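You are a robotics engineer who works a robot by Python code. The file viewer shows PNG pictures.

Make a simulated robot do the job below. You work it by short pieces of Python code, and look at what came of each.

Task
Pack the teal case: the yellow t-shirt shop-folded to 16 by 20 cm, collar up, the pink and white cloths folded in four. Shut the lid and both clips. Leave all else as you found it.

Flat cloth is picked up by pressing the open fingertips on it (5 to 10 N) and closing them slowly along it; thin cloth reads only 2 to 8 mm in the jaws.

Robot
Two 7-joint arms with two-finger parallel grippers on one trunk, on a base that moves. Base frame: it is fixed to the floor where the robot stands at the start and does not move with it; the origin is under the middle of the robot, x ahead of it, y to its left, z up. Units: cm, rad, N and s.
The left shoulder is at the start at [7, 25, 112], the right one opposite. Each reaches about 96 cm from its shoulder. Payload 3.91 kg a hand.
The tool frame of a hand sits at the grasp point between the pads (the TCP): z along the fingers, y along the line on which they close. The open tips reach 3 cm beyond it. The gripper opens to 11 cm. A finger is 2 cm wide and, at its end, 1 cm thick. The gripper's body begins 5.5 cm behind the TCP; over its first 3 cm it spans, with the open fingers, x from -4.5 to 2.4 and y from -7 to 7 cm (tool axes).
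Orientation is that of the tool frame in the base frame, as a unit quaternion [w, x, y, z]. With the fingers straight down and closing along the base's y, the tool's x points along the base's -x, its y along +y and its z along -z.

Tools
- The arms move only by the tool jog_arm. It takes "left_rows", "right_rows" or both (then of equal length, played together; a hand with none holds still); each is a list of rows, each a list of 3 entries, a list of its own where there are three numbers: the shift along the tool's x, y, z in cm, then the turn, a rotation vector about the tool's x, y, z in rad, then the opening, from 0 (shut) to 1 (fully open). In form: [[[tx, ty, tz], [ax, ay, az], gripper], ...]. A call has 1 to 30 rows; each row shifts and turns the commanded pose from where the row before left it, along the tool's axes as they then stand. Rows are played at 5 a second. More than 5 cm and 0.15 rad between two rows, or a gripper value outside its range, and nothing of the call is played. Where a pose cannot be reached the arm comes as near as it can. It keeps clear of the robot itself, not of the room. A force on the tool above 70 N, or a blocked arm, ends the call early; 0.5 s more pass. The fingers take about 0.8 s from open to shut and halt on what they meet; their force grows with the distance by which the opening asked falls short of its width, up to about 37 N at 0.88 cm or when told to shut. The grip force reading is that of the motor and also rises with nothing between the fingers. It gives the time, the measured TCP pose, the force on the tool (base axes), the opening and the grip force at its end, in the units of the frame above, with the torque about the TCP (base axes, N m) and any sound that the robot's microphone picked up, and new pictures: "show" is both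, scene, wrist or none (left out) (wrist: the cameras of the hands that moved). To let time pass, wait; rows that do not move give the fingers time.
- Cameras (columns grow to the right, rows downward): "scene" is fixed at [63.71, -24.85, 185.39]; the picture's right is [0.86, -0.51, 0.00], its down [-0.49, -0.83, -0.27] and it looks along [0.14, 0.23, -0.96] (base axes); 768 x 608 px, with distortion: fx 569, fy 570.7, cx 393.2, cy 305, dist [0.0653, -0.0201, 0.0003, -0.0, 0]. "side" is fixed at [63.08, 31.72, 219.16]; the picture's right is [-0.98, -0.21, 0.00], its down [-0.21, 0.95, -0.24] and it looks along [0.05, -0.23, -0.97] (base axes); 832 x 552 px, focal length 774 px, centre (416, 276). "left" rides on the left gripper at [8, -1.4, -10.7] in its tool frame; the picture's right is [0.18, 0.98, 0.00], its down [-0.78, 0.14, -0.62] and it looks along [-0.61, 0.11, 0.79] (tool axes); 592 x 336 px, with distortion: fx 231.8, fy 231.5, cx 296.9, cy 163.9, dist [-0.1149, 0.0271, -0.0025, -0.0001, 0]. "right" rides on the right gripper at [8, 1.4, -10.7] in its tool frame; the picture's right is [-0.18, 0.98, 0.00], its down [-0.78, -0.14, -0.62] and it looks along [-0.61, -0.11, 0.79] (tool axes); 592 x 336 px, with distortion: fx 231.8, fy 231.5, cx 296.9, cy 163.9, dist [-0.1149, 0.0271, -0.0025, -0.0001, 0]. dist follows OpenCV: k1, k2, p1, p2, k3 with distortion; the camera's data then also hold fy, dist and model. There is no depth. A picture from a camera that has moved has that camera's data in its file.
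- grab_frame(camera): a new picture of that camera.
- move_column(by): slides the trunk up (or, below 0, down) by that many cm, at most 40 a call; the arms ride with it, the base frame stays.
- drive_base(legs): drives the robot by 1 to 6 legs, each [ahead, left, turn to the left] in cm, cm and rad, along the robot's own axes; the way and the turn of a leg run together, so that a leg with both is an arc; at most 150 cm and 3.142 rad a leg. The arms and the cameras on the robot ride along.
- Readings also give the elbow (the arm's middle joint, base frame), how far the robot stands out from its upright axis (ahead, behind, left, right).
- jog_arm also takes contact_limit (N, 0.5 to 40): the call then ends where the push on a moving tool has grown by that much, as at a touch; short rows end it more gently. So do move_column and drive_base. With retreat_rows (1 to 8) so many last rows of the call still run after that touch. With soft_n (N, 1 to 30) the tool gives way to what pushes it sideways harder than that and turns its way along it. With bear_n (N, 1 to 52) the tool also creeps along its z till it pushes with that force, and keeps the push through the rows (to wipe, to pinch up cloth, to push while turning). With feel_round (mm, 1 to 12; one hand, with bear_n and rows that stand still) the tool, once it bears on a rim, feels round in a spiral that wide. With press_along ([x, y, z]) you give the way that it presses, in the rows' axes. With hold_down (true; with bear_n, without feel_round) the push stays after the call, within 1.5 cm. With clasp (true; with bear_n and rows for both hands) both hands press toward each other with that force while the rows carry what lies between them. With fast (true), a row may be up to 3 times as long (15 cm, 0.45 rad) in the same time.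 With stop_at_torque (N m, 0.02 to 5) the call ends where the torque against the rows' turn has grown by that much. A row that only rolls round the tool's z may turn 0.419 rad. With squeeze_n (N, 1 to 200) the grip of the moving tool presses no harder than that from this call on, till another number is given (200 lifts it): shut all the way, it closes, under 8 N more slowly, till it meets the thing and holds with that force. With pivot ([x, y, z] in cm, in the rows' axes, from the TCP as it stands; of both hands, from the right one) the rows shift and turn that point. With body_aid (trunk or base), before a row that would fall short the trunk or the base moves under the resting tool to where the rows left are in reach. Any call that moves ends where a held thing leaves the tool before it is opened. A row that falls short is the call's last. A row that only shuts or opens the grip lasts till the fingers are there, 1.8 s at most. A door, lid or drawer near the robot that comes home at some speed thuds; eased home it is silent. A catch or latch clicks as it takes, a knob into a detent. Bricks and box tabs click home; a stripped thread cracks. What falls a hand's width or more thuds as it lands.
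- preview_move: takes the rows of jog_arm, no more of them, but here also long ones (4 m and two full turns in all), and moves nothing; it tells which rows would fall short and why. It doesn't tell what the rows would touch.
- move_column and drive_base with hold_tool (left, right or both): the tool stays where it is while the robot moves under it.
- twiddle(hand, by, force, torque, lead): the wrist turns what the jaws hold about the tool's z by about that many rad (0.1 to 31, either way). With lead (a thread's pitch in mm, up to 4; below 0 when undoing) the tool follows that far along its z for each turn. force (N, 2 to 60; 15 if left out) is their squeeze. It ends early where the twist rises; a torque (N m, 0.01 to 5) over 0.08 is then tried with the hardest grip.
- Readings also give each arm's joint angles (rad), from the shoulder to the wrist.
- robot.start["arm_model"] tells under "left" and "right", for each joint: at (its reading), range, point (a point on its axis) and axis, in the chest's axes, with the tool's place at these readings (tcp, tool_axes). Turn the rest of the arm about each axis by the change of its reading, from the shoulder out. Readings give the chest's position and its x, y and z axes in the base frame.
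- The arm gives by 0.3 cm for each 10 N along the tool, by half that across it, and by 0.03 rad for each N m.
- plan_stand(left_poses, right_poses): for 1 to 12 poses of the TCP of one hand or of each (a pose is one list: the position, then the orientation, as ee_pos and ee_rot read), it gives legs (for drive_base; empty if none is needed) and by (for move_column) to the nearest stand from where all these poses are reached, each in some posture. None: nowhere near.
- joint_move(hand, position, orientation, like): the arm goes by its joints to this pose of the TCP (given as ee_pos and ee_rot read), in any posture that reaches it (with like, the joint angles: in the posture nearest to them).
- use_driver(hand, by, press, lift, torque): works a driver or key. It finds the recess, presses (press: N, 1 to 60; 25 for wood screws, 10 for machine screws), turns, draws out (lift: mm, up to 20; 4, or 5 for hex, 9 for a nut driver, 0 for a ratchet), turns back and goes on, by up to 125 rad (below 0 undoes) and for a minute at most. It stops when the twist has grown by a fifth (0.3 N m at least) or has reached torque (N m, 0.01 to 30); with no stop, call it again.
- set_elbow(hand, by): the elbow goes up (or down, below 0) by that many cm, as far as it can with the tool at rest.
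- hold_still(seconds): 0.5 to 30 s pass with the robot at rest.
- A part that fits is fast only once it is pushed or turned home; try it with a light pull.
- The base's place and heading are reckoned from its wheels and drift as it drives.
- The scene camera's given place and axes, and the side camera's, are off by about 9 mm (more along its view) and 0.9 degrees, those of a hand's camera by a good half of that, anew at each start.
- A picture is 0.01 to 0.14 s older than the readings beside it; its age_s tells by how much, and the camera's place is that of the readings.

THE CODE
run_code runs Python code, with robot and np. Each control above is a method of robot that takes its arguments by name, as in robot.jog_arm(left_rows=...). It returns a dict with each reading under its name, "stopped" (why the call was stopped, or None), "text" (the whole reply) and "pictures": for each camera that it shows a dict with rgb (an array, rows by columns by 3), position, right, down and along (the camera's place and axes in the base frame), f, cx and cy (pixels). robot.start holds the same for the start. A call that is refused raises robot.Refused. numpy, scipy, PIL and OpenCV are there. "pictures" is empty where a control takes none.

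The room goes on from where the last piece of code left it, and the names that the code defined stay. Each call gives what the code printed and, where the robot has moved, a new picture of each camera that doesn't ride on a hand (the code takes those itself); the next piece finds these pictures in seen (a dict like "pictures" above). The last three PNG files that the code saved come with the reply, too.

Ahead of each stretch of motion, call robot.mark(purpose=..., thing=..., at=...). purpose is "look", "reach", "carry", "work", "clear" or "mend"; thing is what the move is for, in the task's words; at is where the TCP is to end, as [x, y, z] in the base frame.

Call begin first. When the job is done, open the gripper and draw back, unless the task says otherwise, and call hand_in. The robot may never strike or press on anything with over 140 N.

Request:
begin()

```text
The code runs in /workdir/runs/start0.
time_s: 0.0
left_ee_pos: [42.73, -1.68, 92.06]
left_ee_rot: [0.003, -0.002, 1.0, 0.001]
left_contact_force: [0.0, 0.0, 0.0]
left_torque: [0.0, 0.0, 0.0]
left_opening: 11.0
left_grasp_force: 0.1
left_joint angles: [1.131, 0.227, -1.162, 2.028, 1.279, -2.012, 1.648]
left_elbow: [43.0, 32.21, 95.88]
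right_ee_pos: [41.01, -40.55, 99.41]
right_ee_rot: [-0.001, -0.001, 1.0, 0.002]
right_contact_force: [0.0, 0.0, 0.0]
right_torque: [0.0, 0.0, 0.0]
right_opening: 11.0
right_grasp_force: 0.0
right_joint angles: [1.724, 1.466, -1.527, 2.229, -1.436, 1.714, -2.37]
right_elbow: [13.11, -64.6, 112.99]
trunk travel left (down, up): [-55.5, 38.5]
robot x, y, heading: [-0.18, -0.27, 0.001]
stands out: [50.0, 29.0, 40.0, 72.0]
chest position: [0.34, -0.17, 111.93]
chest axes: [[1.0, 0.0, -0.0031], [0.0, 1.0, 0.0016], [0.0031, -0.0016, 1.0]]
at 0 s; pictures: scene, side
```

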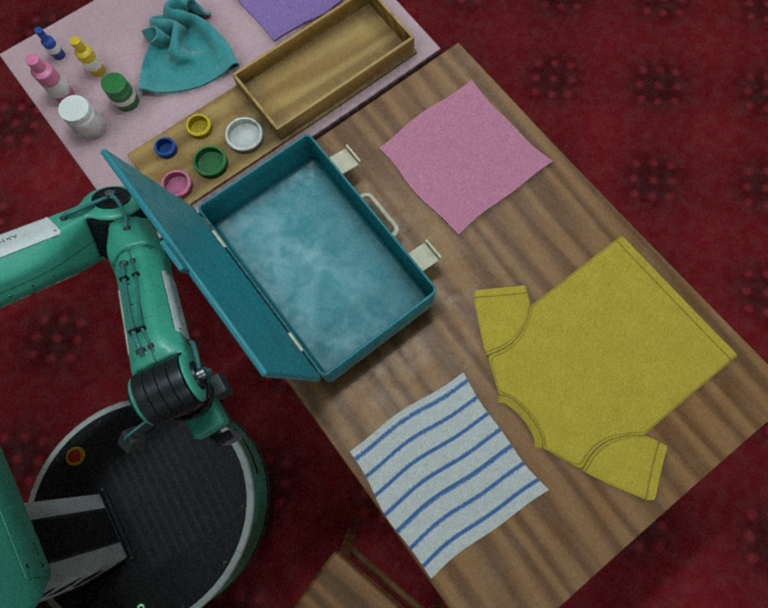

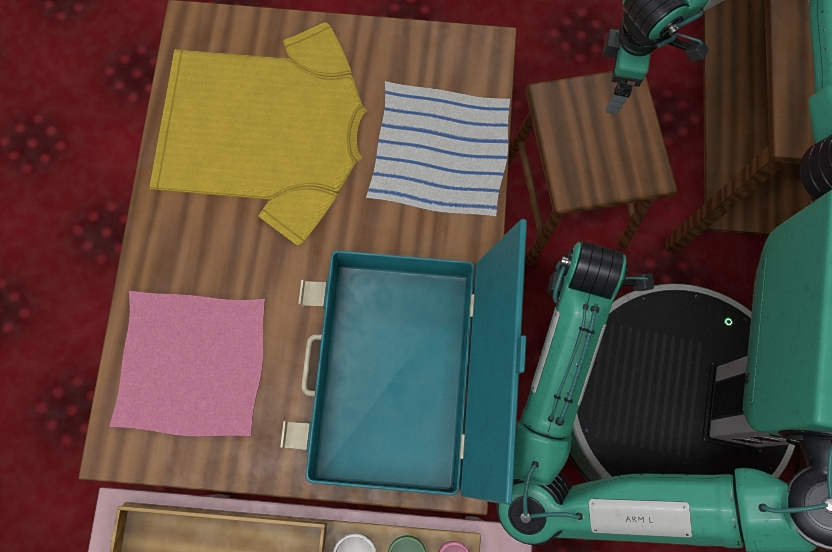

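```python
import numpy as np, cv2, json
from PIL import Image
print(robot.start.keys())
for k,v in robot.start.items():
    if k not in('pictures','text'): print(k, v)
P0={}
for c in ['scene','side','left','right']:
    r=robot.grab_frame(camera=c)
    p=r['pictures'][c]; P0[c]=p
    print(c,{k:v for k,v in p.items() if k!='rgb'})
Image.fromarray(np.vstack([P0['left']['rgb'],P0['right']['rgb']])).resize((1184,1344),Image.LANCZOS).save('w.png')
Image.fromarray(P0['scene']['rgb']).resize((1536,1216),Image.LANCZOS).save('sc.png')
Image.fromarray(P0['side']['rgb']).resize((1664,1104),Image.LANCZOS).save('si.png')
```

```text
dict_keys(['stopped', 'text', 'time_s', 'left_ee_pos', 'left_ee_rot', 'left_contact_force', 'left_torque', 'left_opening', 'left_grasp_force', 'left_joint angles', 'left_elbow', 'right_ee_pos', 'right_ee_rot', 'right_contact_force', 'right_torque', 'right_opening', 'right_grasp_force', 'right_joint angles', 'right_elbow', 'trunk travel left (down, up)', 'robot x, y, heading', 'stands out', 'chest position', 'chest axes', 'pictures', 'arm_model'])
stopped None
time_s 0.0
left_ee_pos [42.73, -1.68, 92.06]
left_ee_rot [0.003, -0.002, 1.0, 0.001]
left_contact_force [0.0, 0.0, 0.0]
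left_torque [0.0, 0.0, 0.0]
left_opening 11.0
left_grasp_force 0.1
left_joint angles [1.131, 0.227, -1.162, 2.028, 1.279, -2.012, 1.648]
left_elbow [43.0, 32.21, 95.88]
right_ee_pos [41.01, -40.55, 99.41]
right_ee_rot [-0.001, -0.001, 1.0, 0.002]
right_contact_force [0.0, 0.0, 0.0]
right_torque [0.0, 0.0, 0.0]
right_opening 11.0
right_grasp_force 0.0
right_joint angles [1.724, 1.466, -1.527, 2.229, -1.436, 1.714, -2.37]
right_elbow [13.11, -64.6, 112.99]
trunk travel left (down, up) [-55.5, 38.5]
robot x, y, heading [-0.18, -0.27, 0.001]
stands out [50.0, 29.0, 40.0, 72.0]
chest position [0.34, -0.17, 111.93]
chest axes [[1.0, 0.0, -0.0031], [0.0, 1.0, 0.0016], [0.0031, -0.0016, 1.0]]
arm_model {'left': {'at': [1.13115, 0.22724, -1.16221, 2.0286, 1.2788, -2.01236, 1.64794], 'range': [[-1.15192, 2.96706], [-0.40143, 2.56563], [-2.56563, 2.56563], [0.03491, 2.51327], [-2.86234, 2.86234], [-2.00713, 2.00713], [-3.00197, 3.00197]], 'point': [[6.66, 17.62, 0.02], [6.66, 25.18, 0.01], [17.25, 27.88, -4.93], [42.68, 32.38, -15.93], [43.74, 21.33, -11.36], [41.94, -1.34, -0.59], [42.0, -1.35, -6.09]], 'axis': [[0.0, -1.0, 0.0016], [0.4228, 0.0015, 0.9062], [-0.8829, -0.2247, 0.4123], [-0.3068, -0.3885, -0.8689], [0.0714, 0.9009, -0.4281], [-0.9972, 0.0734, -0.0119], [-0.0118, 0.0017, 0.9999]], 'slides': [False, False, False, False, False, False, False], 'tcp': [42.16, -1.37, -19.59], 'tool_axes': [[-0.9999, -0.0036, -0.0118], [-0.0036, 1.0, -0.0018], [0.0118, -0.0017, -0.9999]]}, 'right': {'at': [1.72491, 1.46538, -1.52716, 2.22844, -1.43641, 1.71339, -2.37051], 'range': [[-1.15192, 2.96706], [-0.40143, 2.56563], [-2.56563, 2.56563], [0.03491, 2.51327], [-2.86234, 2.86234], [-2.00713, 2.00713], [-3.00197, 3.00197]], 'point': [[6.66, -17.26, 0.08], [6.66, -24.82, 0.09], [7.9, -36.75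, 0.31], [12.76, -64.38, 1.22], [22.49, -57.64, 3.21], [40.3, -40.25, 6.89], [40.33, -40.25, 1.39]], 'axis': [[0.0, -1.0, 0.0016], [0.1565, -0.0016, -0.9877], [0.1039, -0.9944, 0.0181], [-0.1992, -0.003, 0.9799], [0.7077, 0.6913, 0.146], [-0.6984, 0.7157, -0.0032], [0.005, 0.0005, -1.0]], 'slides': [False, False, False, False, False, False, False], 'tcp': [40.39, -40.24, -12.11], 'tool_axes': [[-1.0, -0.0021, -0.005], [-0.0021, 1.0, 0.0005], [0.005, 0.0005, -1.0]]}}
scene {'position': array([ 63.71, -24.85, 185.39]), 'right': array([ 0.8597, -0.5108,  0.    ]), 'down': array([-0.4921, -0.8283, -0.2678]), 'along': array([ 0.1368,  0.2302, -0.9635]), 'f': 569.0, 'cx': 393.2, 'cy': 305.0, 'fy': 570.7, 'dist': array([ 0.0653, -0.0201,  0.0003, -0.    ,  0.    ]), 'model': 'radial', 'age_s': 0.032}
side {'position': array([ 63.08,  31.72, 219.16]), 'right': array([-0.977 , -0.2131,  0.    ]), 'down': array([-0.2068,  0.9485, -0.2398]), 'along': array([ 0.0511, -0.2343, -0.9708]), 'f': 774.5, 'cx': 416.0, 'cy': 276.0, 'age_s': 0.035}
left {'position': array([ 34.7 ,  -3.13, 102.68]), 'right': array([-0.1818,  0.9834, -0.0019]), 'down': array([0.7705, 0.1438, 0.621 ]), 'along': array([ 0.6109,  0.1114, -0.7838]), 'f': 231.8, 'cx': 296.9, 'cy': 163.9, 'fy': 231.5, 'dist': array([-1.149e-01,  2.710e-02, -2.500e-03, -1.000e-04,  0.000e+00]), 'model': 'radial', 'age_s': 0.016}
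right {'position': array([ 32.97, -39.34, 110.13]), 'right': array([0.1764, 0.9844, 0.002 ]), 'down': array([ 0.7754, -0.1402,  0.6157]), 'along': array([ 0.6063, -0.1071, -0.788 ]), 'f': 231.8, 'cx': 296.9, 'cy': 163.9, 'fy': 231.5, 'dist': array([-1.149e-01,  2.710e-02, -2.500e-03, -1.000e-04,  0.000e+00]), 'model': 'radial', 'age_s': 0.02}
at 0 s; pictures: w.png, sc.png, si.png
```

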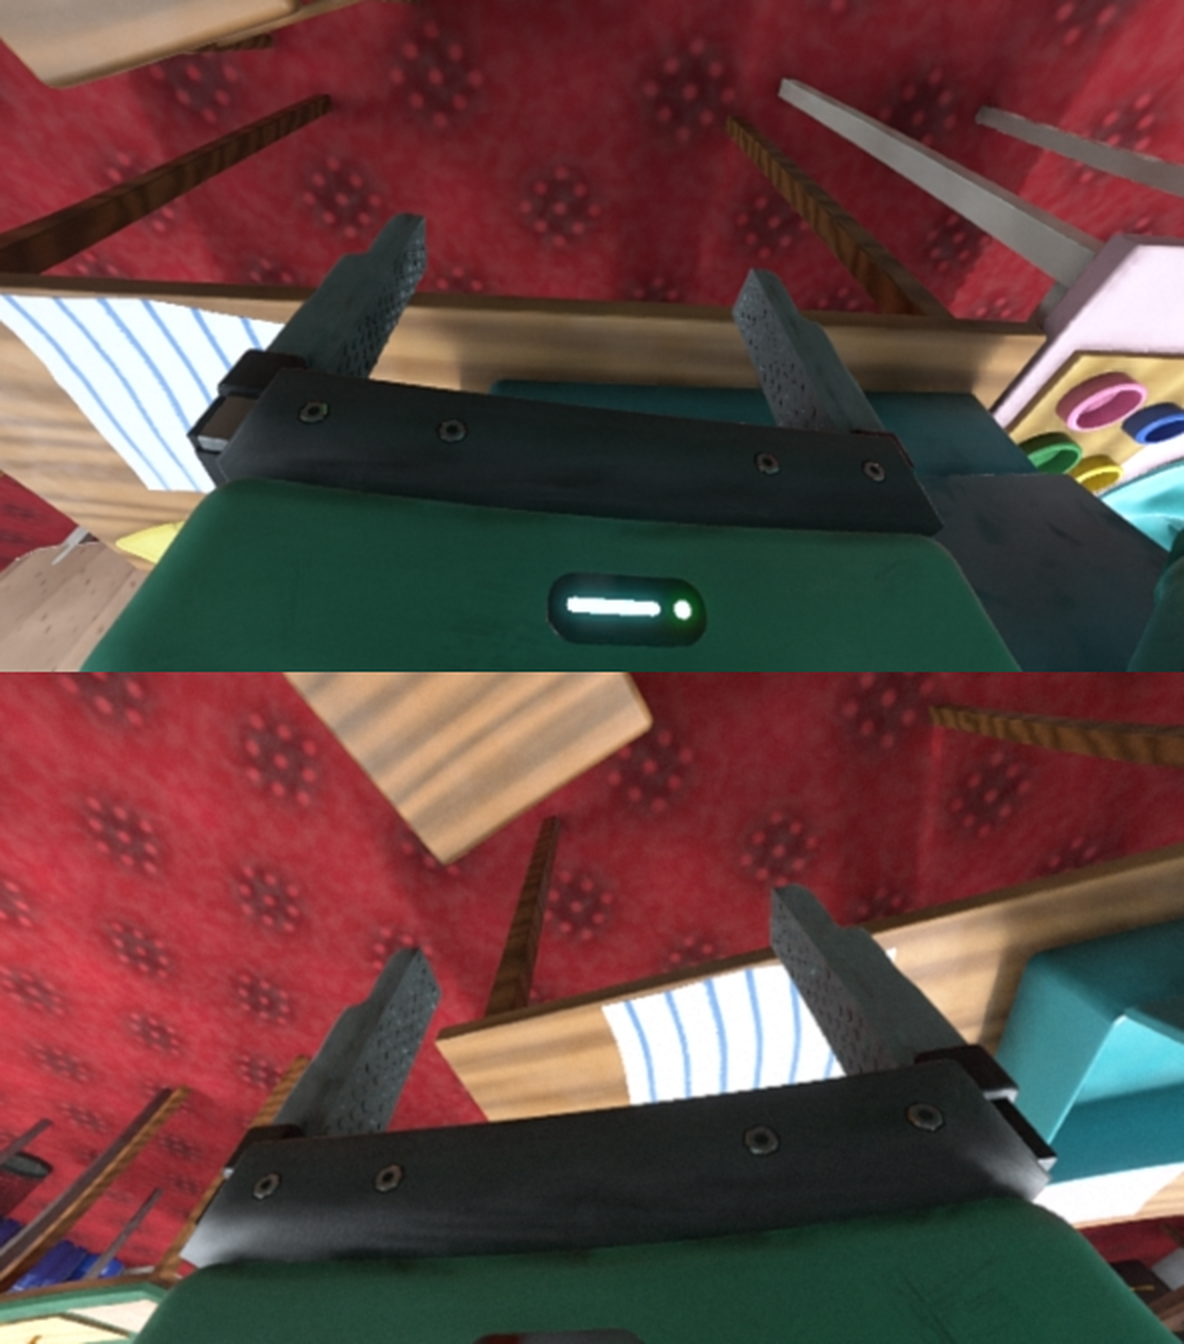

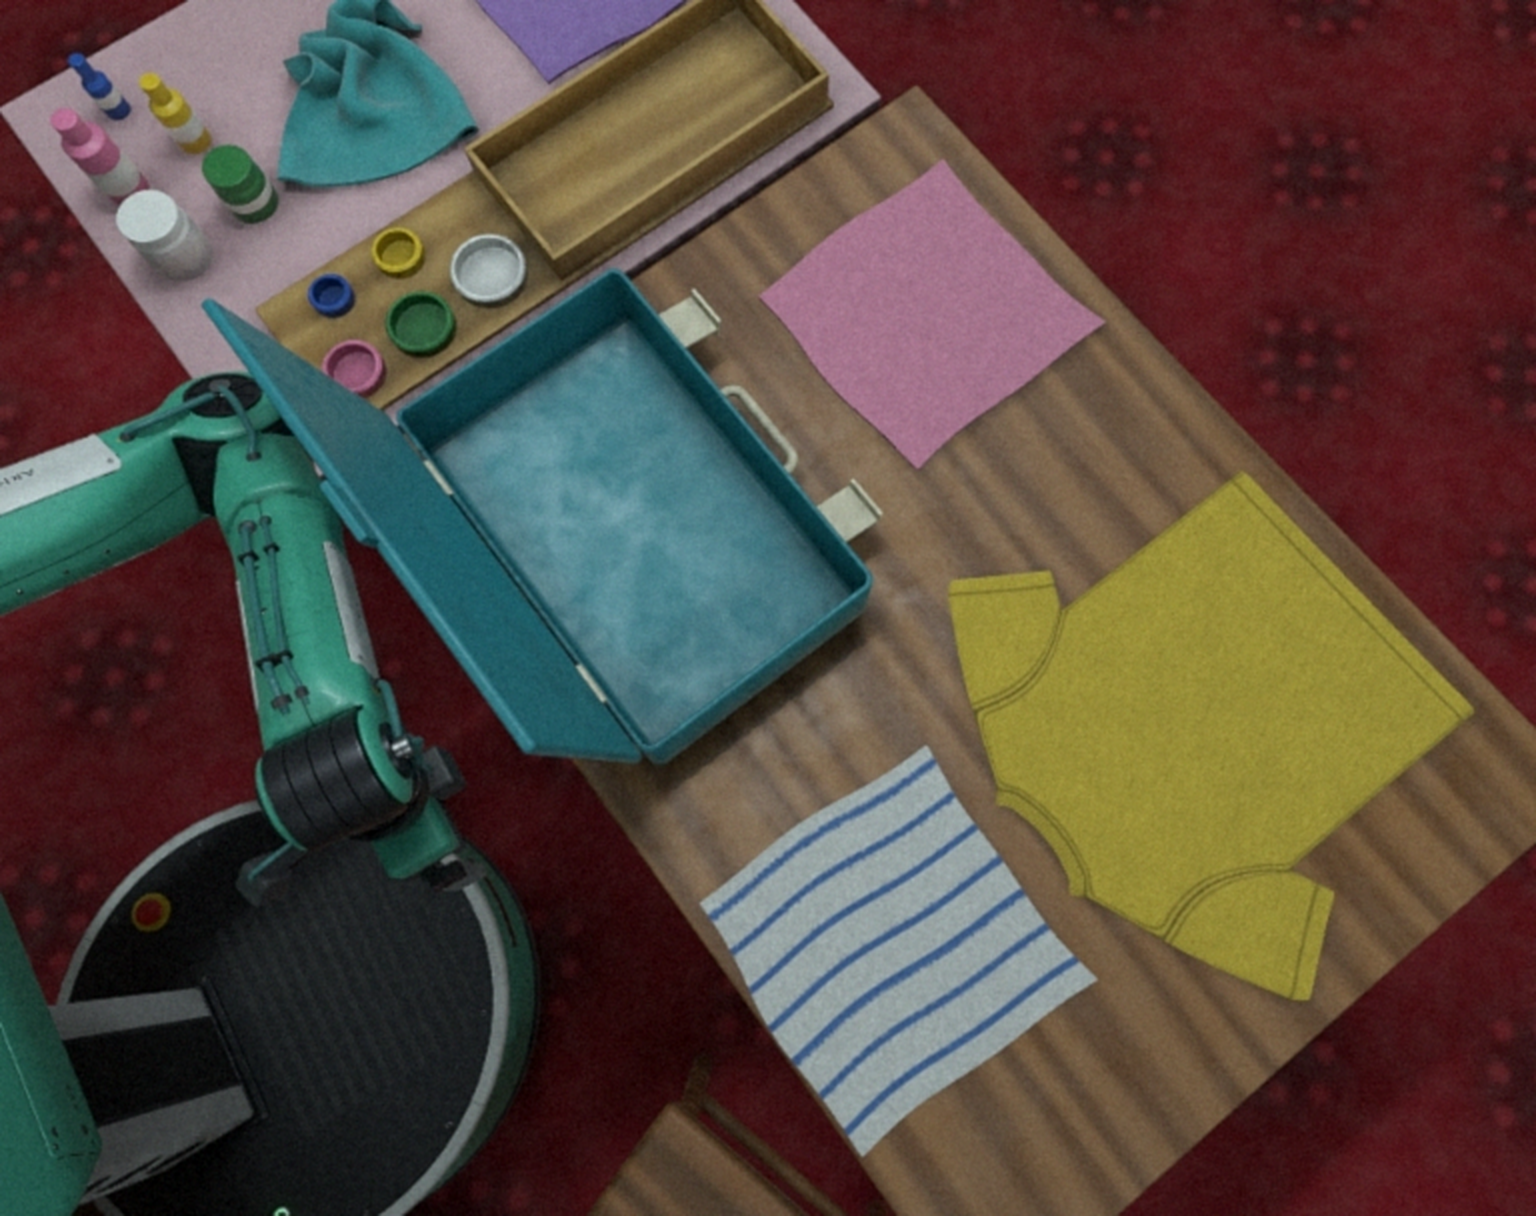

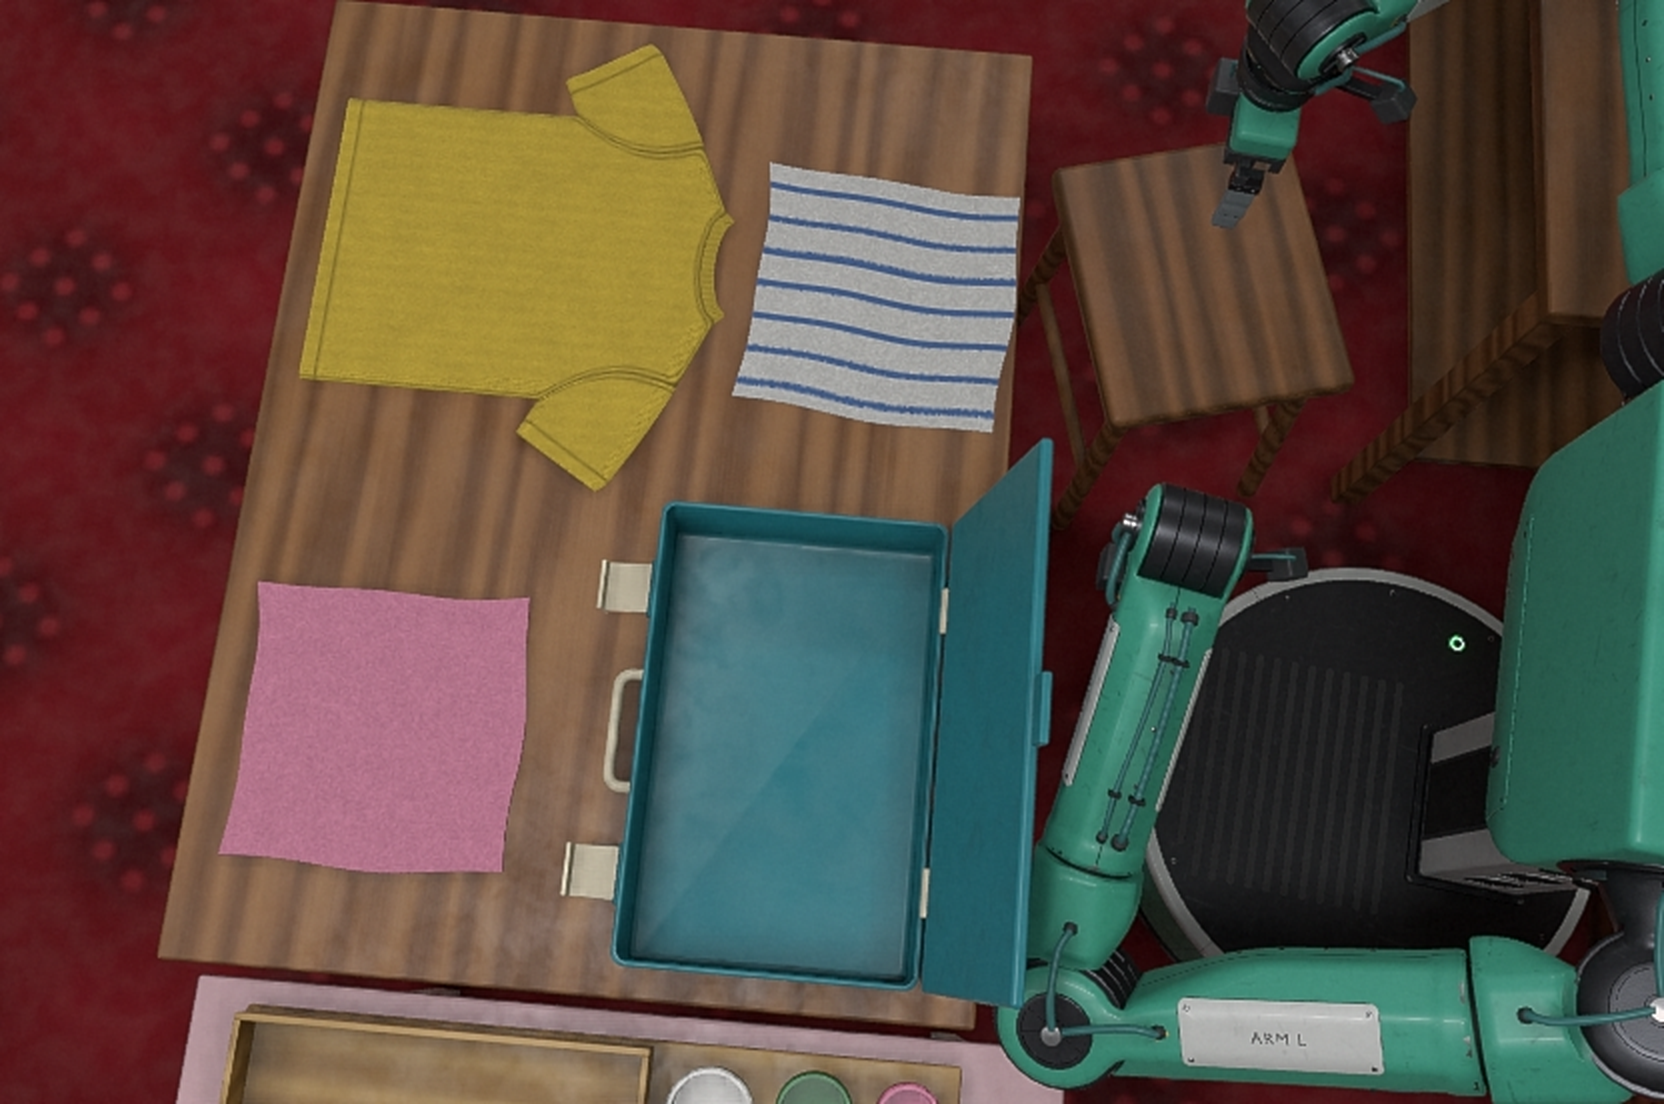

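```python
def ray(p,uv):
    uv=np.array(uv,float).reshape(-1,2)
    K=np.array([[p['f'],0,p['cx']],[0,p.get('fy',p['f']),p['cy']],[0,0,1]],float)
    d=np.array(p.get('dist',np.zeros(5)),float)
    n=cv2.undistortPointsIter(uv.reshape(-1,1,2),K,d,None,None,(cv2.TERM_CRITERIA_COUNT|cv2.TERM_CRITERIA_EPS,50,1e-9)).reshape(-1,2)
    v=n[:,:1]*np.array(p['right'])+n[:,1:]*np.array(p['down'])+np.array(p['along'])
    return v/np.linalg.norm(v,axis=1,keepdims=True)
def proj(p,X):
    X=np.array(X,float).reshape(-1,3)-np.array(p['position'])
    C=np.stack([X@np.array(p['right']),X@np.array(p['down']),X@np.array(p['along'])],1)
    K=np.array([[p['f'],0,p['cx']],[0,p.get('fy',p['f']),p['cy']],[0,0,1]],float)
    d=np.array(p.get('dist',np.zeros(5)),float)
    return cv2.projectPoints(C.reshape(-1,1,3),np.zeros(3),np.zeros(3),K,d)[0].reshape(-1,2)
def onz(p,uv,z):
    v=ray(p,uv); o=np.array(p['position'])
    return o+v*((z-o[2])/v[:,2:3])
def tri(obs):
    A=np.zeros((3,3));b=np.zeros(3);L=[]
    for p,uv in obs:
        v=ray(p,uv)[0];o=np.array(p['position']);M=np.eye(3)-np.outer(v,v);A+=M;b+=M@o;L.append((M,o))
    X=np.linalg.solve(A,b)
    return X,[np.linalg.norm(M@(X-o)) for M,o in L]
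h=lambda u:(np.array(u,float)+.5)/2-.5
pairs={
'pink far-left':((944,160),(219,853)),
'pink far-right':((1105,322),(259,582)),
'pink near-right':((919,468),(529,598)),
'pink near-left':((760,297),(502,871)),
'white far-left':((928,745),(733,395)),
'white far-right':((1098,980),(771,163)),
'white near-right':((862,1157),(1020,198)),
'white near-left':((700,904),(993,432)),
'hem L':((1243,472),(300,377)),
'hem R':((1474,713),(349,99)),
'slvL low':((1052,571),(517,433)),
'slvL top':((948,580),(598,491)),
'pitL':((1062,609),(539,398)),
'slvR low':((1333,890),(567,81)),
'slvR top':((1310,1000),(655,44)),
'pitR':((1293,865),(579,117)),
'colL':((997,803),(723,319)),
'colR':((1073,896),(734,222)),
'table far-left':((917,85),(159,957)),
'lid topL':((208,300),(1018,1005)),
'lid topR':((527,753),(1047,439)),
'clipL a':((696,290),(560,894)),
'clipL b':((719,320),(566,843)),
'clipR a':((856,481),(598,608)),
'clipR b':((881,512),(603,560)),
'hingeL a':((427,461),(924,917)),
'hingeL b':((451,493),(927,870)),
'hingeR a':((580,665),(942,633)),
'hingeR b':((605,701),(945,589)),
'case FL':((618,270),(615,960)),
'case FR':((871,580),(666,507)),
'case NR':((657,760),(945,527)),
'case NL':((399,414),(915,984)),
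'tab a':((322,480),(1046,744)),
'tab b':((361,538),(1050,674)),
}
for k,(a,b) in pairs.items():
    X,e=tri([(P0['scene'],h(a)),(P0['side'],h(b))]); print(k,X.round(1),np.round(e,2))
```

```text
pink far-left [119.4  36.4  76.8] [0.65 0.65]
pink far-right [123.8  11.4  76.1] [0.67 0.67]
pink near-right [98.2  7.5 75.9] [0.51 0.51]
pink near-left [93.9 32.5 76.4] [0.49 0.49]
white far-left [ 84.1 -17.   73.8] [0.34 0.34]
white far-right [ 86.4 -43.6  71.7] [0.29 0.29]
white near-right [ 59.7 -45.1  71.8] [0.15 0.15]
white near-left [ 57.9 -18.7  73.8] [0.03 0.03]
hem L [126.6  -9.6  75. ] [0.73 0.73]
hem R [131.5 -41.   73. ] [0.74 0.74]
slvL low [104.   -8.5  74.7] [0.61 0.61]
slvL top [94.4 -4.1 75.7] [0.41 0.41]
pitL [102.7 -12.4  75. ] [0.49 0.49]
slvR low [109.4 -47.6  73.3] [0.55 0.55]
slvR top [101.8 -54.5  72.1] [0.63 0.63]
pitR [107.3 -43.8  73.4] [0.8 0.8]
colL [ 87.1 -25.1  72.6] [0.31 0.31]
colR [ 88.6 -36.1  71.9] [0.34 0.34]
table far-left [122.1  46.2  76.4] [0.73 0.73]
lid topL [ 50.2  33.5 111.7] [0.18 0.18]
lid topR [ 54.9  -6.4 110.1] [0.26 0.26]
clipL a [87.2 33.3 82.5] [0.39 0.39]
clipL b [87.6 29.  82.8] [0.25 0.25]
clipR a [90.6  7.9 81.1] [0.48 0.48]
clipR b [90.9  3.7 82. ] [0.32 0.32]
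hingeL a [56.1 28.6 85.7] [0.19 0.19]
hingeL b [56.6 24.8 85.4] [0.18 0.18]
hingeR a [59.2  4.4 84.7] [0.08 0.08]
hingeR b [59.7  0.4 84.5] [0.01 0.01]
case FL [80.9 37.5 85.3] [0.47 0.47]
case FR [86.2 -2.  83.6] [0.27 0.27]
case NR [60.9 -6.1 81.4] [0.16 0.16]
case NL [55.9 34.1 85.9] [0.3 0.3]
tab a [ 51.6  16.2 113.1] [0.1 0.1]
tab b [ 52.1  11.3 112.8] [0.02 0.02]
at 0 s; pictures: none, as the robot has not moved
```

```python
def avg(c,n=6):
    ims=[]
    for i in range(n):
        p=robot.grab_frame(camera=c)['pictures'][c]; ims.append(p['rgb'].astype(np.float32))
    q=dict(p); q['rgb']=np.clip(np.mean(ims,0)+.5,0,255).astype(np.uint8); q['frgb']=np.mean(ims,0); return q
A0={c:avg(c,10) for c in ['scene','side','left','right']}
def crop(p,box,s,gamma=1.0):
    im=p['rgb']
    if gamma!=1: im=(255*(im/255.)**gamma).astype(np.uint8)
    return Image.fromarray(im).crop(box).resize((int((box[2]-box[0])*s),int((box[3]-box[1])*s)),Image.BICUBIC)
def hcat(ims):
    W=sum(i.width for i in ims);H=max(i.height for i in ims);o=Image.new('RGB',(W,H));x=0
    for i in ims:o.paste(i,(x,0));x+=i.width
    return o
def vcat(ims):
    H=sum(i.height for i in ims);W=max(i.width for i in ims);o=Image.new('RGB',(W,H));x=0
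    for i in ims:o.paste(i,(0,x));x+=i.height
    return o
hcat([crop(A0['scene'],(460,270,680,510),4,.8),crop(A0['side'],(250,10,390,250),4,.8)]).save('a.png')
hcat([crop(A0['scene'],(290,120,450,320),5,.8),crop(A0['side'],(270,245,370,495),4,.8)]).save('b.png')
vcat([crop(A0['left'],(0,0,592,336),2.5,.7),crop(A0['right'],(0,0,592,336),2.5,.7)]).save('c.png')
```

```text
at 0 s; pictures: a.png, b.png, c.png
```

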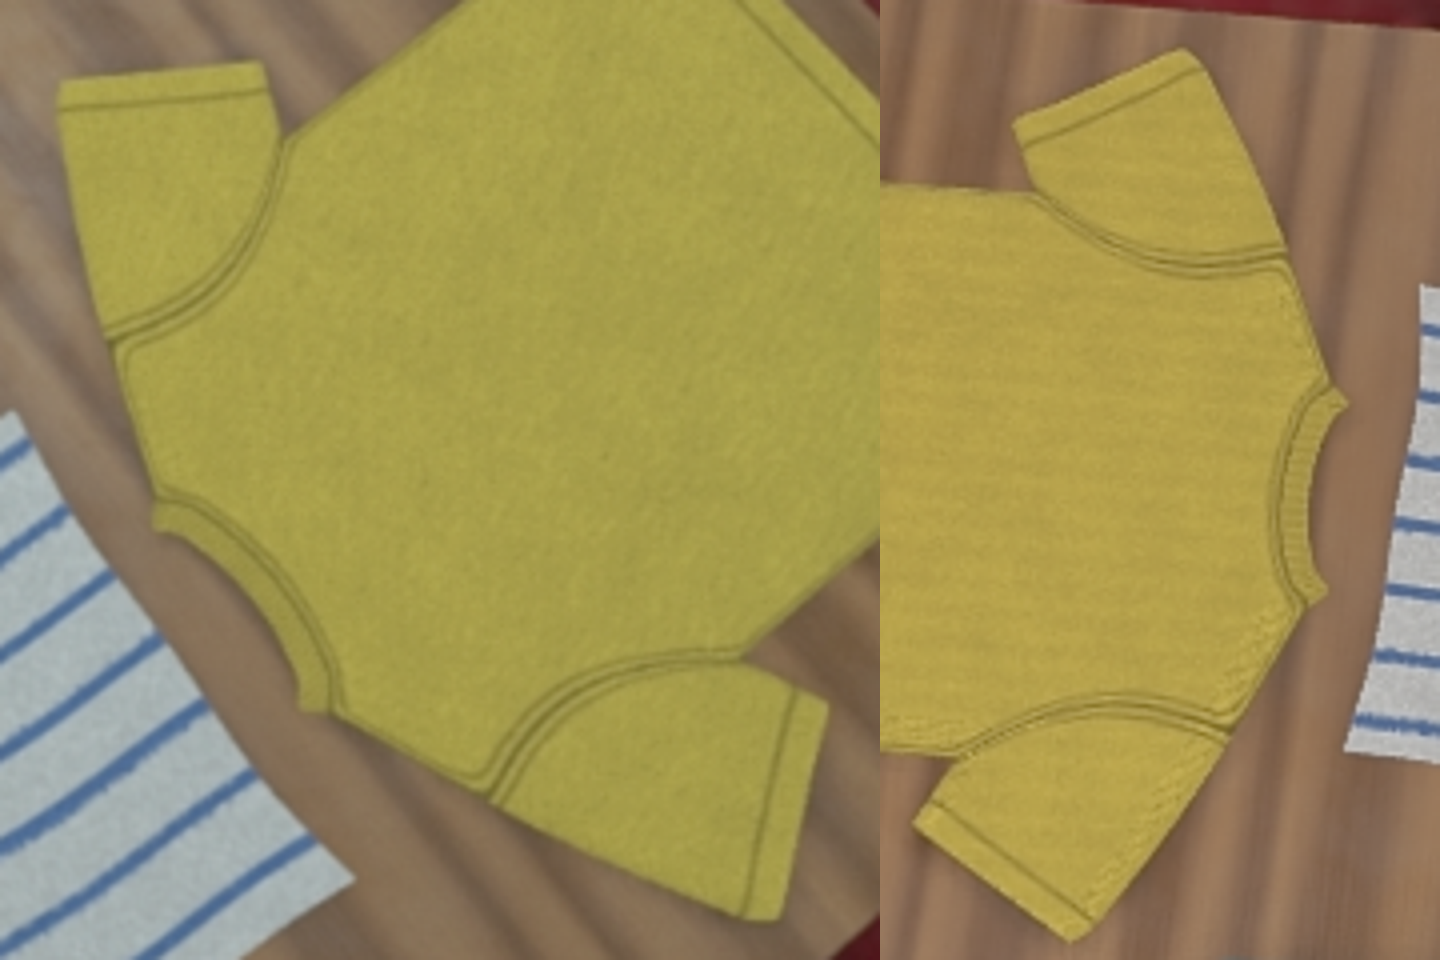

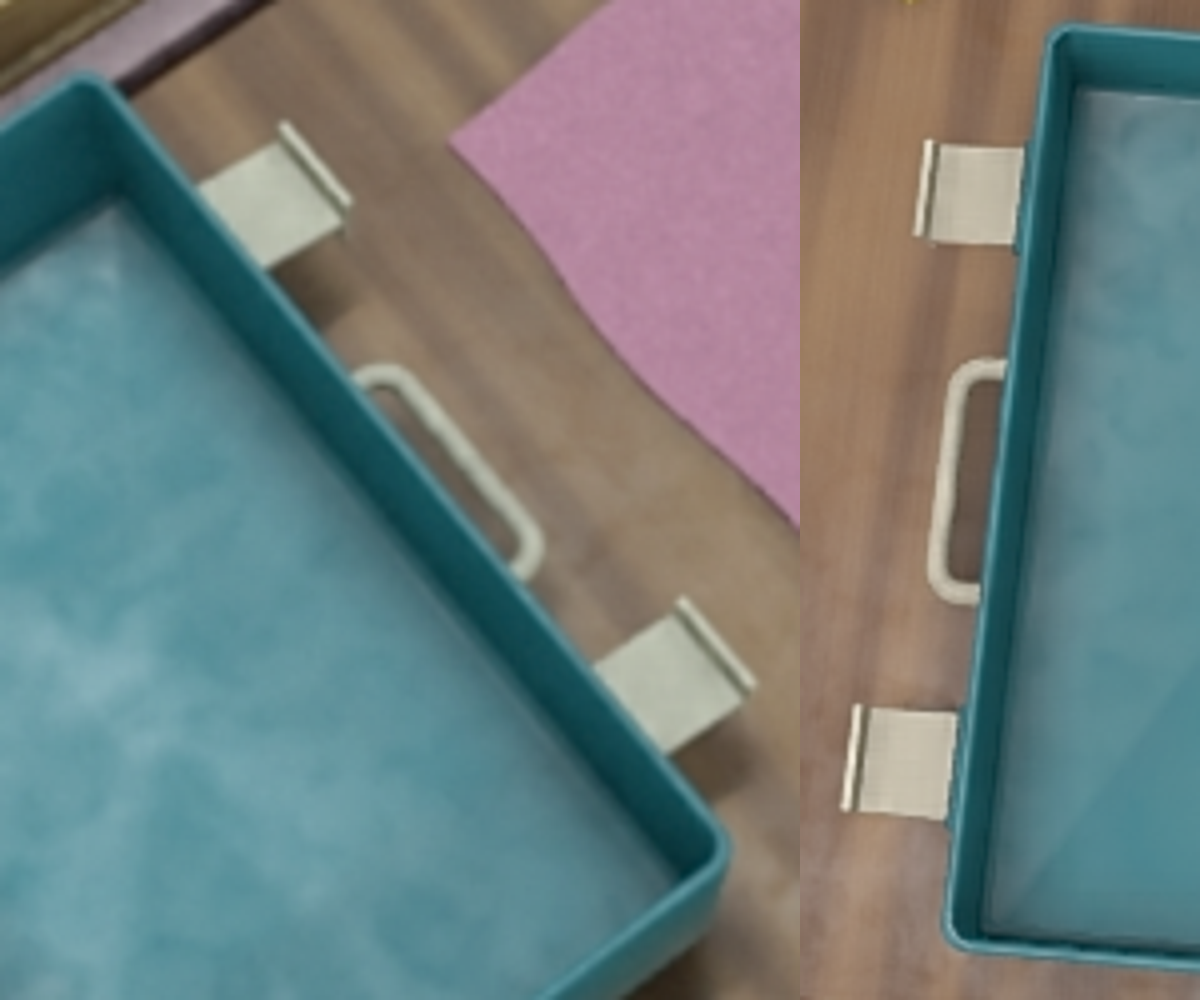

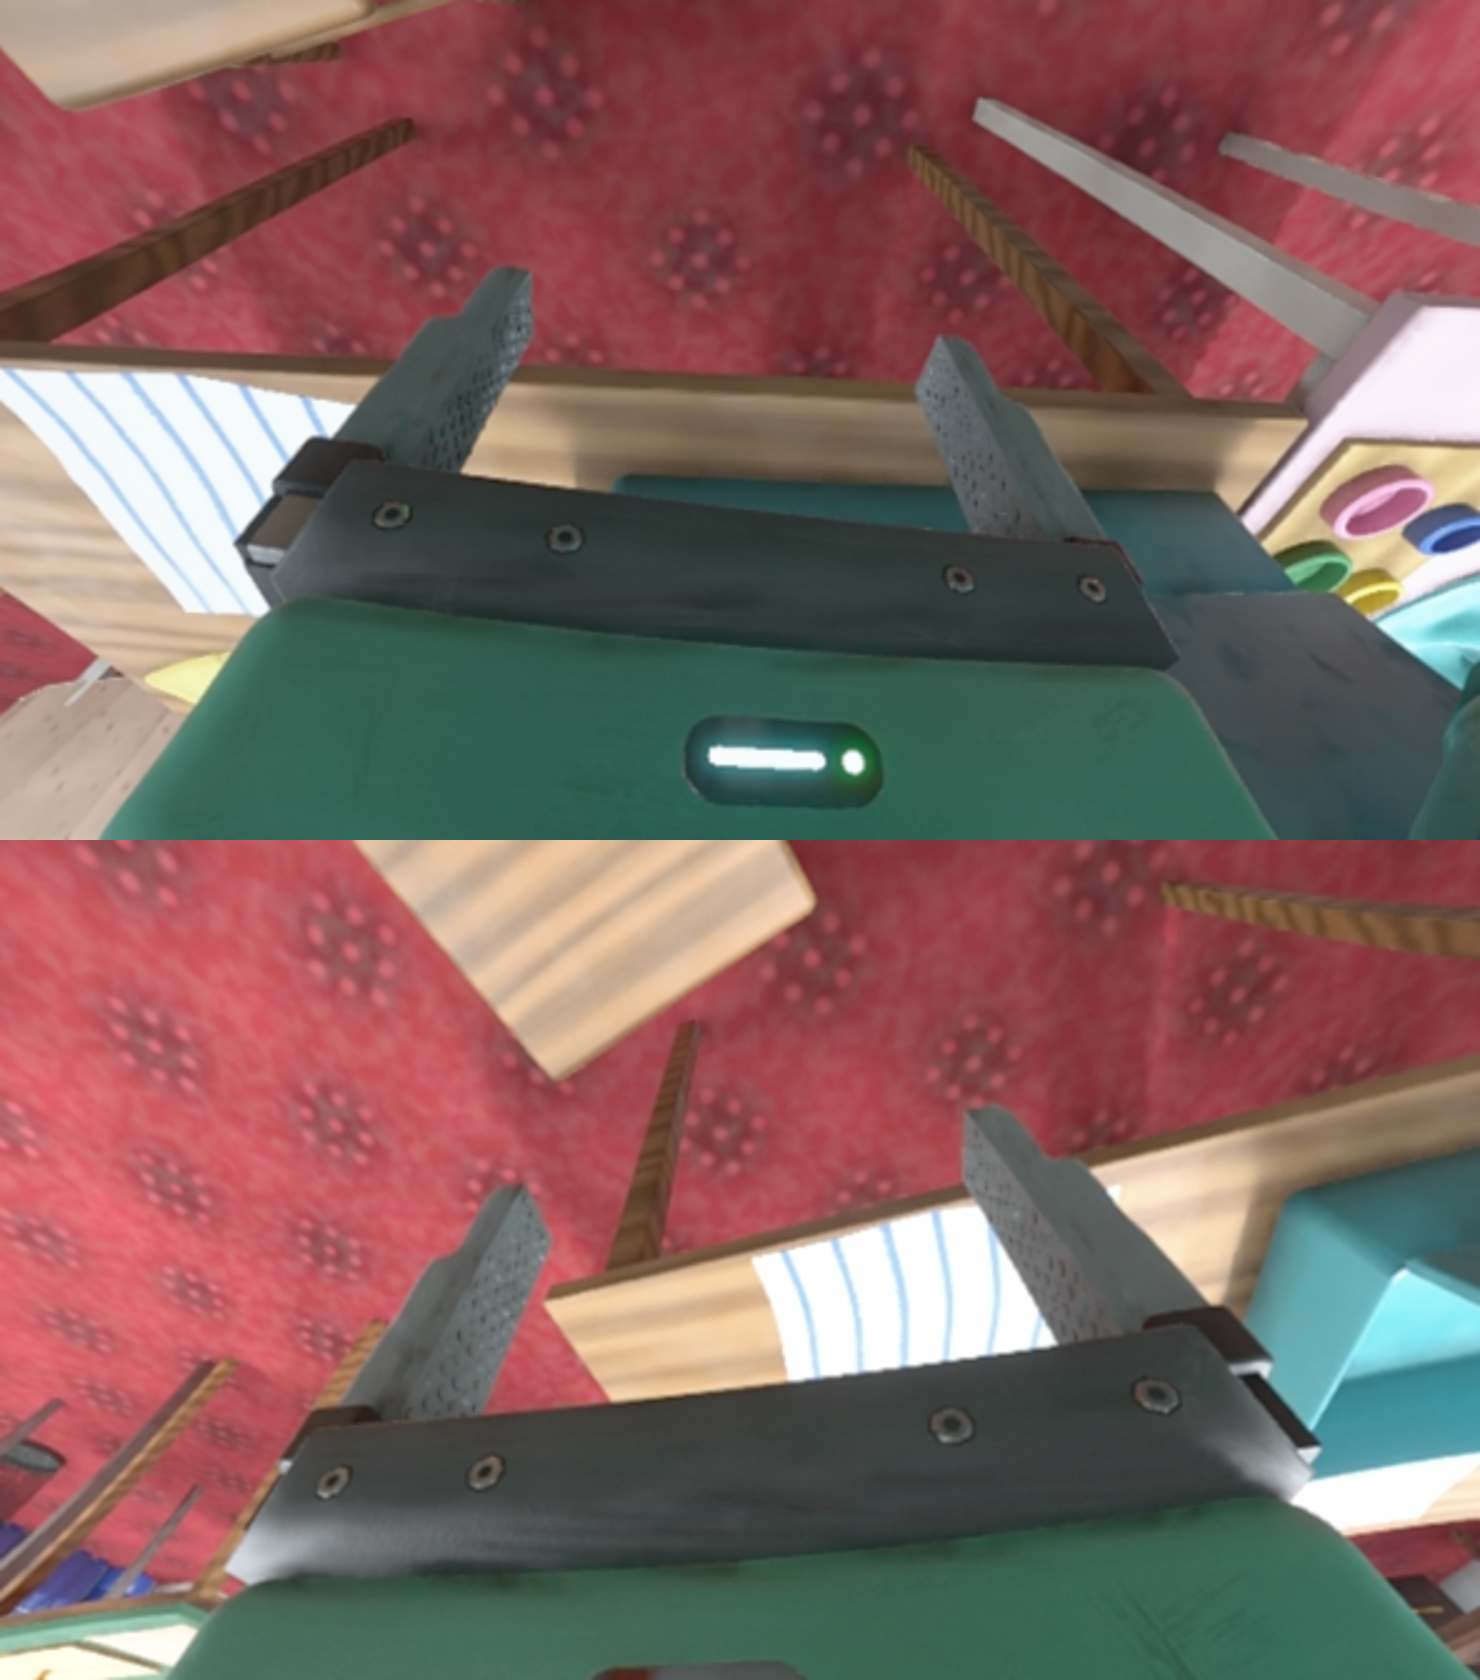

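```python
from scipy.optimize import least_squares
from scipy.spatial.transform import Rotation as Rot
def adj(p,d):
    q=dict(p); R=Rot.from_rotvec(d[3:6]).as_matrix()
    q['position']=np.array(p['position'])+d[:3]
    for k in('right','down','along'): q[k]=R@np.array(p[k])
    return q
obs={}
for k,(a,b) in pairs.items():
    if k.startswith(('case','tab','lid')): continue
    obs[k]=[('scene',h(a)),('side',h(b))]
w=lambda u:(np.array(u,float)+.5)/2.5-.5
obs['white near-right'].append(('right',w((752,1259-840))))
obs['white near-left'].append(('right',w((1119,1184-840))))
obs['white far-right'].append(('left',w((186,612))))
obs['table near-right']=[('side',h((1032,57))),('right',w((546,1301-840)))]
obs['table near-left']=[('side',h((974,1027))),('left',w((1307,419)))]
obs['slvR top'].append(('left',w((144,682))))
obs['pinkcap']=[('scene',h((354,366))),('left',w((1384,504)))]
obs['greencap']=[('scene',h((421,320))),('side',h((812,1100)))]
del obs['greencap']
flat=[k for k in obs if k.startswith(('pink ','white','table'))]
shirtp=[k for k in obs if k.startswith(('hem','slv','pit','col'))]
names=list(obs); cams=['scene','side','left','right']
X0=np.array([tri([(A0[c],uv) for c,uv in obs[k]])[0] for k in names])
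def res(x):
    C={c:adj(A0[c],x[6*i:6*i+6]) for i,c in enumerate(cams)}
    zt=x[24]; X=x[25:].reshape(-1,3); r=[]
    for i,c in enumerate(cams):
        s=(0.6,0.009) if i<2 else (0.35,0.006)
        r+=list(x[6*i:6*i+3]/s[0])+list(x[6*i+3:6*i+6]/s[1])
    for k,P in zip(names,X):
        for c,uv in obs[k]: r+=list((proj(C[c],P)[0]-uv)/(0.6 if c in('scene','side') else 1.0))
        if k in flat: r.append((P[2]-zt-(0 if k.startswith('table') else .15))/.1)
        if k in shirtp: r.append((P[2]-zt-.3)/.2)
    return np.array(r)
sol=least_squares(res,np.r_[np.zeros(24),74,X0.ravel()],loss='soft_l1')
x=sol.x;print(x[:24].reshape(4,6).round(3),x[24],sol.cost)
D={c:x[6*i:6*i+6] for i,c in enumerate(cams)}
C={c:adj(A0[c],D[c]) for c in cams}
for k,P in zip(names,x[25:].reshape(-1,3)): print(k,P.round(1),[np.round(proj(C[c],P)[0]-uv,1).tolist() for c,uv in obs[k]])
for k,(a,b) in pairs.items():
    if k.startswith(('case','tab ','lid')):
        X,e=tri([(C['scene'],h(a)),(C['side'],h(b))]); print(k,X.round(1),np.round(e,2))
ZT=x[24]
for nm,uv in dict(s1=(1053,172),s2=(1112,425),s3=(1353,385),s4=(1290,140)).items(): print(nm,[onz(C['side'],h(uv),z).round(0) for z in(45,)])
print(tri([(C['scene'],h((682,1100))),(C['side'],h((1112,425))),(C['right'],w((812,905-840)))]))
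for nm,uv in dict(leg1=(1063,527),leg2=(1245,493),big=(1340,497),big2=(1410,460)).items(): print(nm,onz(C['side'],h(uv),0).round(0))
for nm,uv in dict(legR=(411,126),legL=(912,152),p1=(982,108),p2=(1228,142)).items(): print(nm,onz(C['left'],w(uv),0).round(0))
for nm,uv in dict(legR=(688,1025-840),legFR=(375,1325-840),o1=(228,1365-840),o2=(195,1490-840),o3=(55,1405-840),bin=(30,1460-840),blue=(60,1570-840)).items(): print(nm,onz(C['right'],w(uv),0).round(0))
```

```text
[[-0.301  0.258 -0.747 -0.002  0.012  0.002]
 [ 0.052  0.123  0.18  -0.013  0.009 -0.005]
 [-0.222  0.143  0.275  0.011  0.003 -0.001]
 [ 0.393 -0.369 -0.123 -0.005 -0.002 -0.001]] 78.54201097834648 23.79526263312598
pink far-left [116.6  34.5  78.7] [[0.1, 0.3], [-0.1, 0.2]]
pink far-right [120.5  10.1  78.7] [[0.2, 0.1], [0.1, 0.2]]
pink near-right [95.7  6.3 78.7] [[-0.0, 0.5], [-0.3, 0.3]]
pink near-left [91.7 30.8 78.7] [[-0.1, 0.2], [-0.2, 0.0]]
white far-left [ 81.7 -17.3  78.7] [[-0.3, -0.0], [-0.2, -0.2]]
white far-right [ 83.5 -42.1  78.7] [[-0.0, -0.2], [0.1, -0.1], [-0.4, 0.3]]
white near-right [ 58.3 -43.7  78.7] [[0.3, -0.1], [0.3, 0.1], [-0.0, -0.3]]
white near-left [ 56.5 -18.9  78.7] [[-0.1, -0.2], [0.1, 0.0], [-0.6, 0.2]]
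hem L [122.7 -10.2  78.8] [[0.0, -0.3], [0.2, -0.2]]
hem R [126.4 -40.   78.8] [[0.3, -0.7], [1.3, -0.1]]
slvL low [101.   -9.2  78.8] [[-0.5, 0.0], [-0.3, -0.3]]
slvL top [91.9 -5.  79. ] [[0.2, 0.5], [-0.1, 0.6]]
pitL [ 99.7 -12.9  78.9] [[0.2, 0.2], [0.0, 0.3]]
slvR low [105.6 -46.3  78.9] [[0.3, 0.2], [0.0, 1.1]]
slvR top [ 98.  -52.5  79. ] [[-0.2, 0.3], [-0.6, 0.0], [0.2, -0.6]]
pitR [103.8 -42.8  78.9] [[-0.5, 0.5], [-1.6, -0.0]]
colL [ 84.4 -24.9  78.7] [[-0.1, -0.7], [0.3, -0.8]]
colR [ 85.7 -35.2  78.7] [[-0.1, -0.5], [0.2, -0.8]]
clipL a [85.2 31.7 84.5] [[0.0, -0.0], [0.0, 0.0]]
clipL b [85.6 27.4 84.9] [[0.8, -0.3], [0.7, 0.2]]
clipR a [88.3  6.8 84. ] [[-0.4, 0.2], [-0.4, -0.1]]
clipR b [88.6  2.7 85.1] [[0.4, -0.2], [0.4, 0.1]]
hingeL a [54.8 27.2 87.8] [[-0.3, 0.2], [-0.3, -0.0]]
hingeL b [55.3 23.4 87.7] [[-0.2, 0.1], [-0.2, -0.0]]
hingeR a [57.9  3.4 87.8] [[-0.0, 0.0], [-0.0, -0.0]]
hingeR b [58.3 -0.5 87.8] [[0.3, -0.1], [0.3, 0.0]]
table near-right [ 60.  -59.7  78.5] [[0.2, -0.0], [0.3, 0.4]]
table near-left [48.2 35.1 78.5] [[-0.2, -0.3], [1.0, -0.0]]
pinkcap [52.5 43.9 80.5] [[-0.2, -0.0], [-0.4, 0.1]]
lid topL [ 49.3  32.4 112.6] [0.11 0.11]
lid topR [ 54.   -7.1 112.4] [0.19 0.19]
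case FL [79.1 35.9 87.1] [0.11 0.11]
case FR [84.  -2.8 86.9] [0.07 0.07]
case NR [59.5 -6.8 85.1] [0.1 0.1]
case NL [54.6 32.6 87.9] [0.13 0.13]
tab a [ 50.7  15.2 114.5] [0.1 0.1]
tab b [ 51.2  10.4 114.3] [0.04 0.04]
s1 [array([[ 54., -66.,  45.]])]
s2 [array([[ 41., -35.,  45.]])]
s3 [array([[ 14., -46.,  45.]])]
s4 [array([[ 26., -77.,  45.]])]
(array([ 41.73873766, -34.51332019,  45.67554419]), [np.float64(0.5557496814886194), np.float64(0.43685413684000174), np.float64(0.1618204973901021)])
leg1 [[ 40. -35.   0.]]
leg2 [[ 15. -46.   0.]]
big [[  1. -48.   0.]]
big2 [[ -9. -56.   0.]]
legR [[ 64. -54.   0.]]
legL [[54. 31.  0.]]
p1 [[44. 40.  0.]]
p2 [[39. 87. -0.]]
legR [[ 64. -56.   0.]]
legFR [[ 127. -163.    0.]]
o1 [[ 136. -227.    0.]]
o2 [[ 207. -311.    0.]]
o3 [[ 146. -316.    0.]]
bin [[ 177. -365.    0.]]
blue [[ 276. -470.    0.]]
at 0 s; pictures: none, as the robot has not moved
```

```python
def ortho(p,z,xr,yr,s,grid=10,gamma=.8,O=np.zeros(2),ang=0):
    # picture: up=+x, left=+y  (in frame O,ang)
    xs=np.arange(xr[1],xr[0],-1/s); ys=np.arange(yr[1],yr[0],-1/s)
    XX,YY=np.meshgrid(xs,ys,indexing='ij')
    c,sn=np.cos(ang),np.sin(ang)
    P=np.stack([O[0]+c*XX-sn*YY,O[1]+sn*XX+c*YY,np.full_like(XX,z)],-1)-np.array(p['position'])
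    a=P@np.array(p['right']);b=P@np.array(p['down']);d=P@np.array(p['along'])
    ok=d>1e-3; d=np.where(ok,d,1); a=a/d;b=b/d
    k=np.array(p.get('dist',np.zeros(5)));r2=a*a+b*b;f=1+k[0]*r2+k[1]*r2**2+k[4]*r2**3
    u=p['cx']+p['f']*(a*f+2*k[2]*a*b+k[3]*(r2+2*a*a)); v=p['cy']+p.get('fy',p['f'])*(b*f+k[2]*(r2+2*b*b)+2*k[3]*a*b)
    ok&=r2<(3.2 if p['f']<300 else 1.0)
    u=np.where(ok,u,-10).astype(np.float32);v=np.where(ok,v,-10).astype(np.float32)
    im=cv2.remap((255*(p['rgb']/255.)**gamma).astype(np.uint8),u,v,cv2.INTER_CUBIC)
    if grid:
        ov=im.copy()
        for gx in np.arange(np.ceil(xr[0]/grid)*grid,xr[1],grid):
            r=int(round((xr[1]-gx)*s));cv2.line(ov,(0,r),(im.shape[1],r),(255,255,255),1)
        for gy in np.arange(np.ceil(yr[0]/grid)*grid,yr[1],grid):
            r=int(round((yr[1]-gy)*s));cv2.line(ov,(r,0),(r,im.shape[0]),(255,255,255),1)
        im=cv2.addWeighted(ov,.3,im,.7,0)
        for gx in np.arange(np.ceil(xr[0]/grid)*grid,xr[1],grid):
            cv2.putText(im,'%g'%gx,(2,int(round((xr[1]-gx)*s))-2),0,.45,(0,255,255),1)
        for gy in np.arange(np.ceil(yr[0]/grid)*grid,yr[1],grid):
            cv2.putText(im,'%g'%gy,(int(round((yr[1]-gy)*s))+2,12),0,.45,(0,255,255),1)
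    return Image.fromarray(im)
ortho(C['scene'],ZT,(20,140),(-70,110),8).save('a.png')
vcat([hcat([ortho(C[c],0,(-100,300),(-200,250),1.6,50) for c in cs]) for cs in(('scene','side'),('left','right'))]).save('b.png')
hcat([crop(A0['scene'],(0,380,300,608),3,.6),crop(A0['side'],(540,180,832,552),2.5,.6)]).save('c.png')
```

```text
at 0 s; pictures: a.png, b.png, c.png
```

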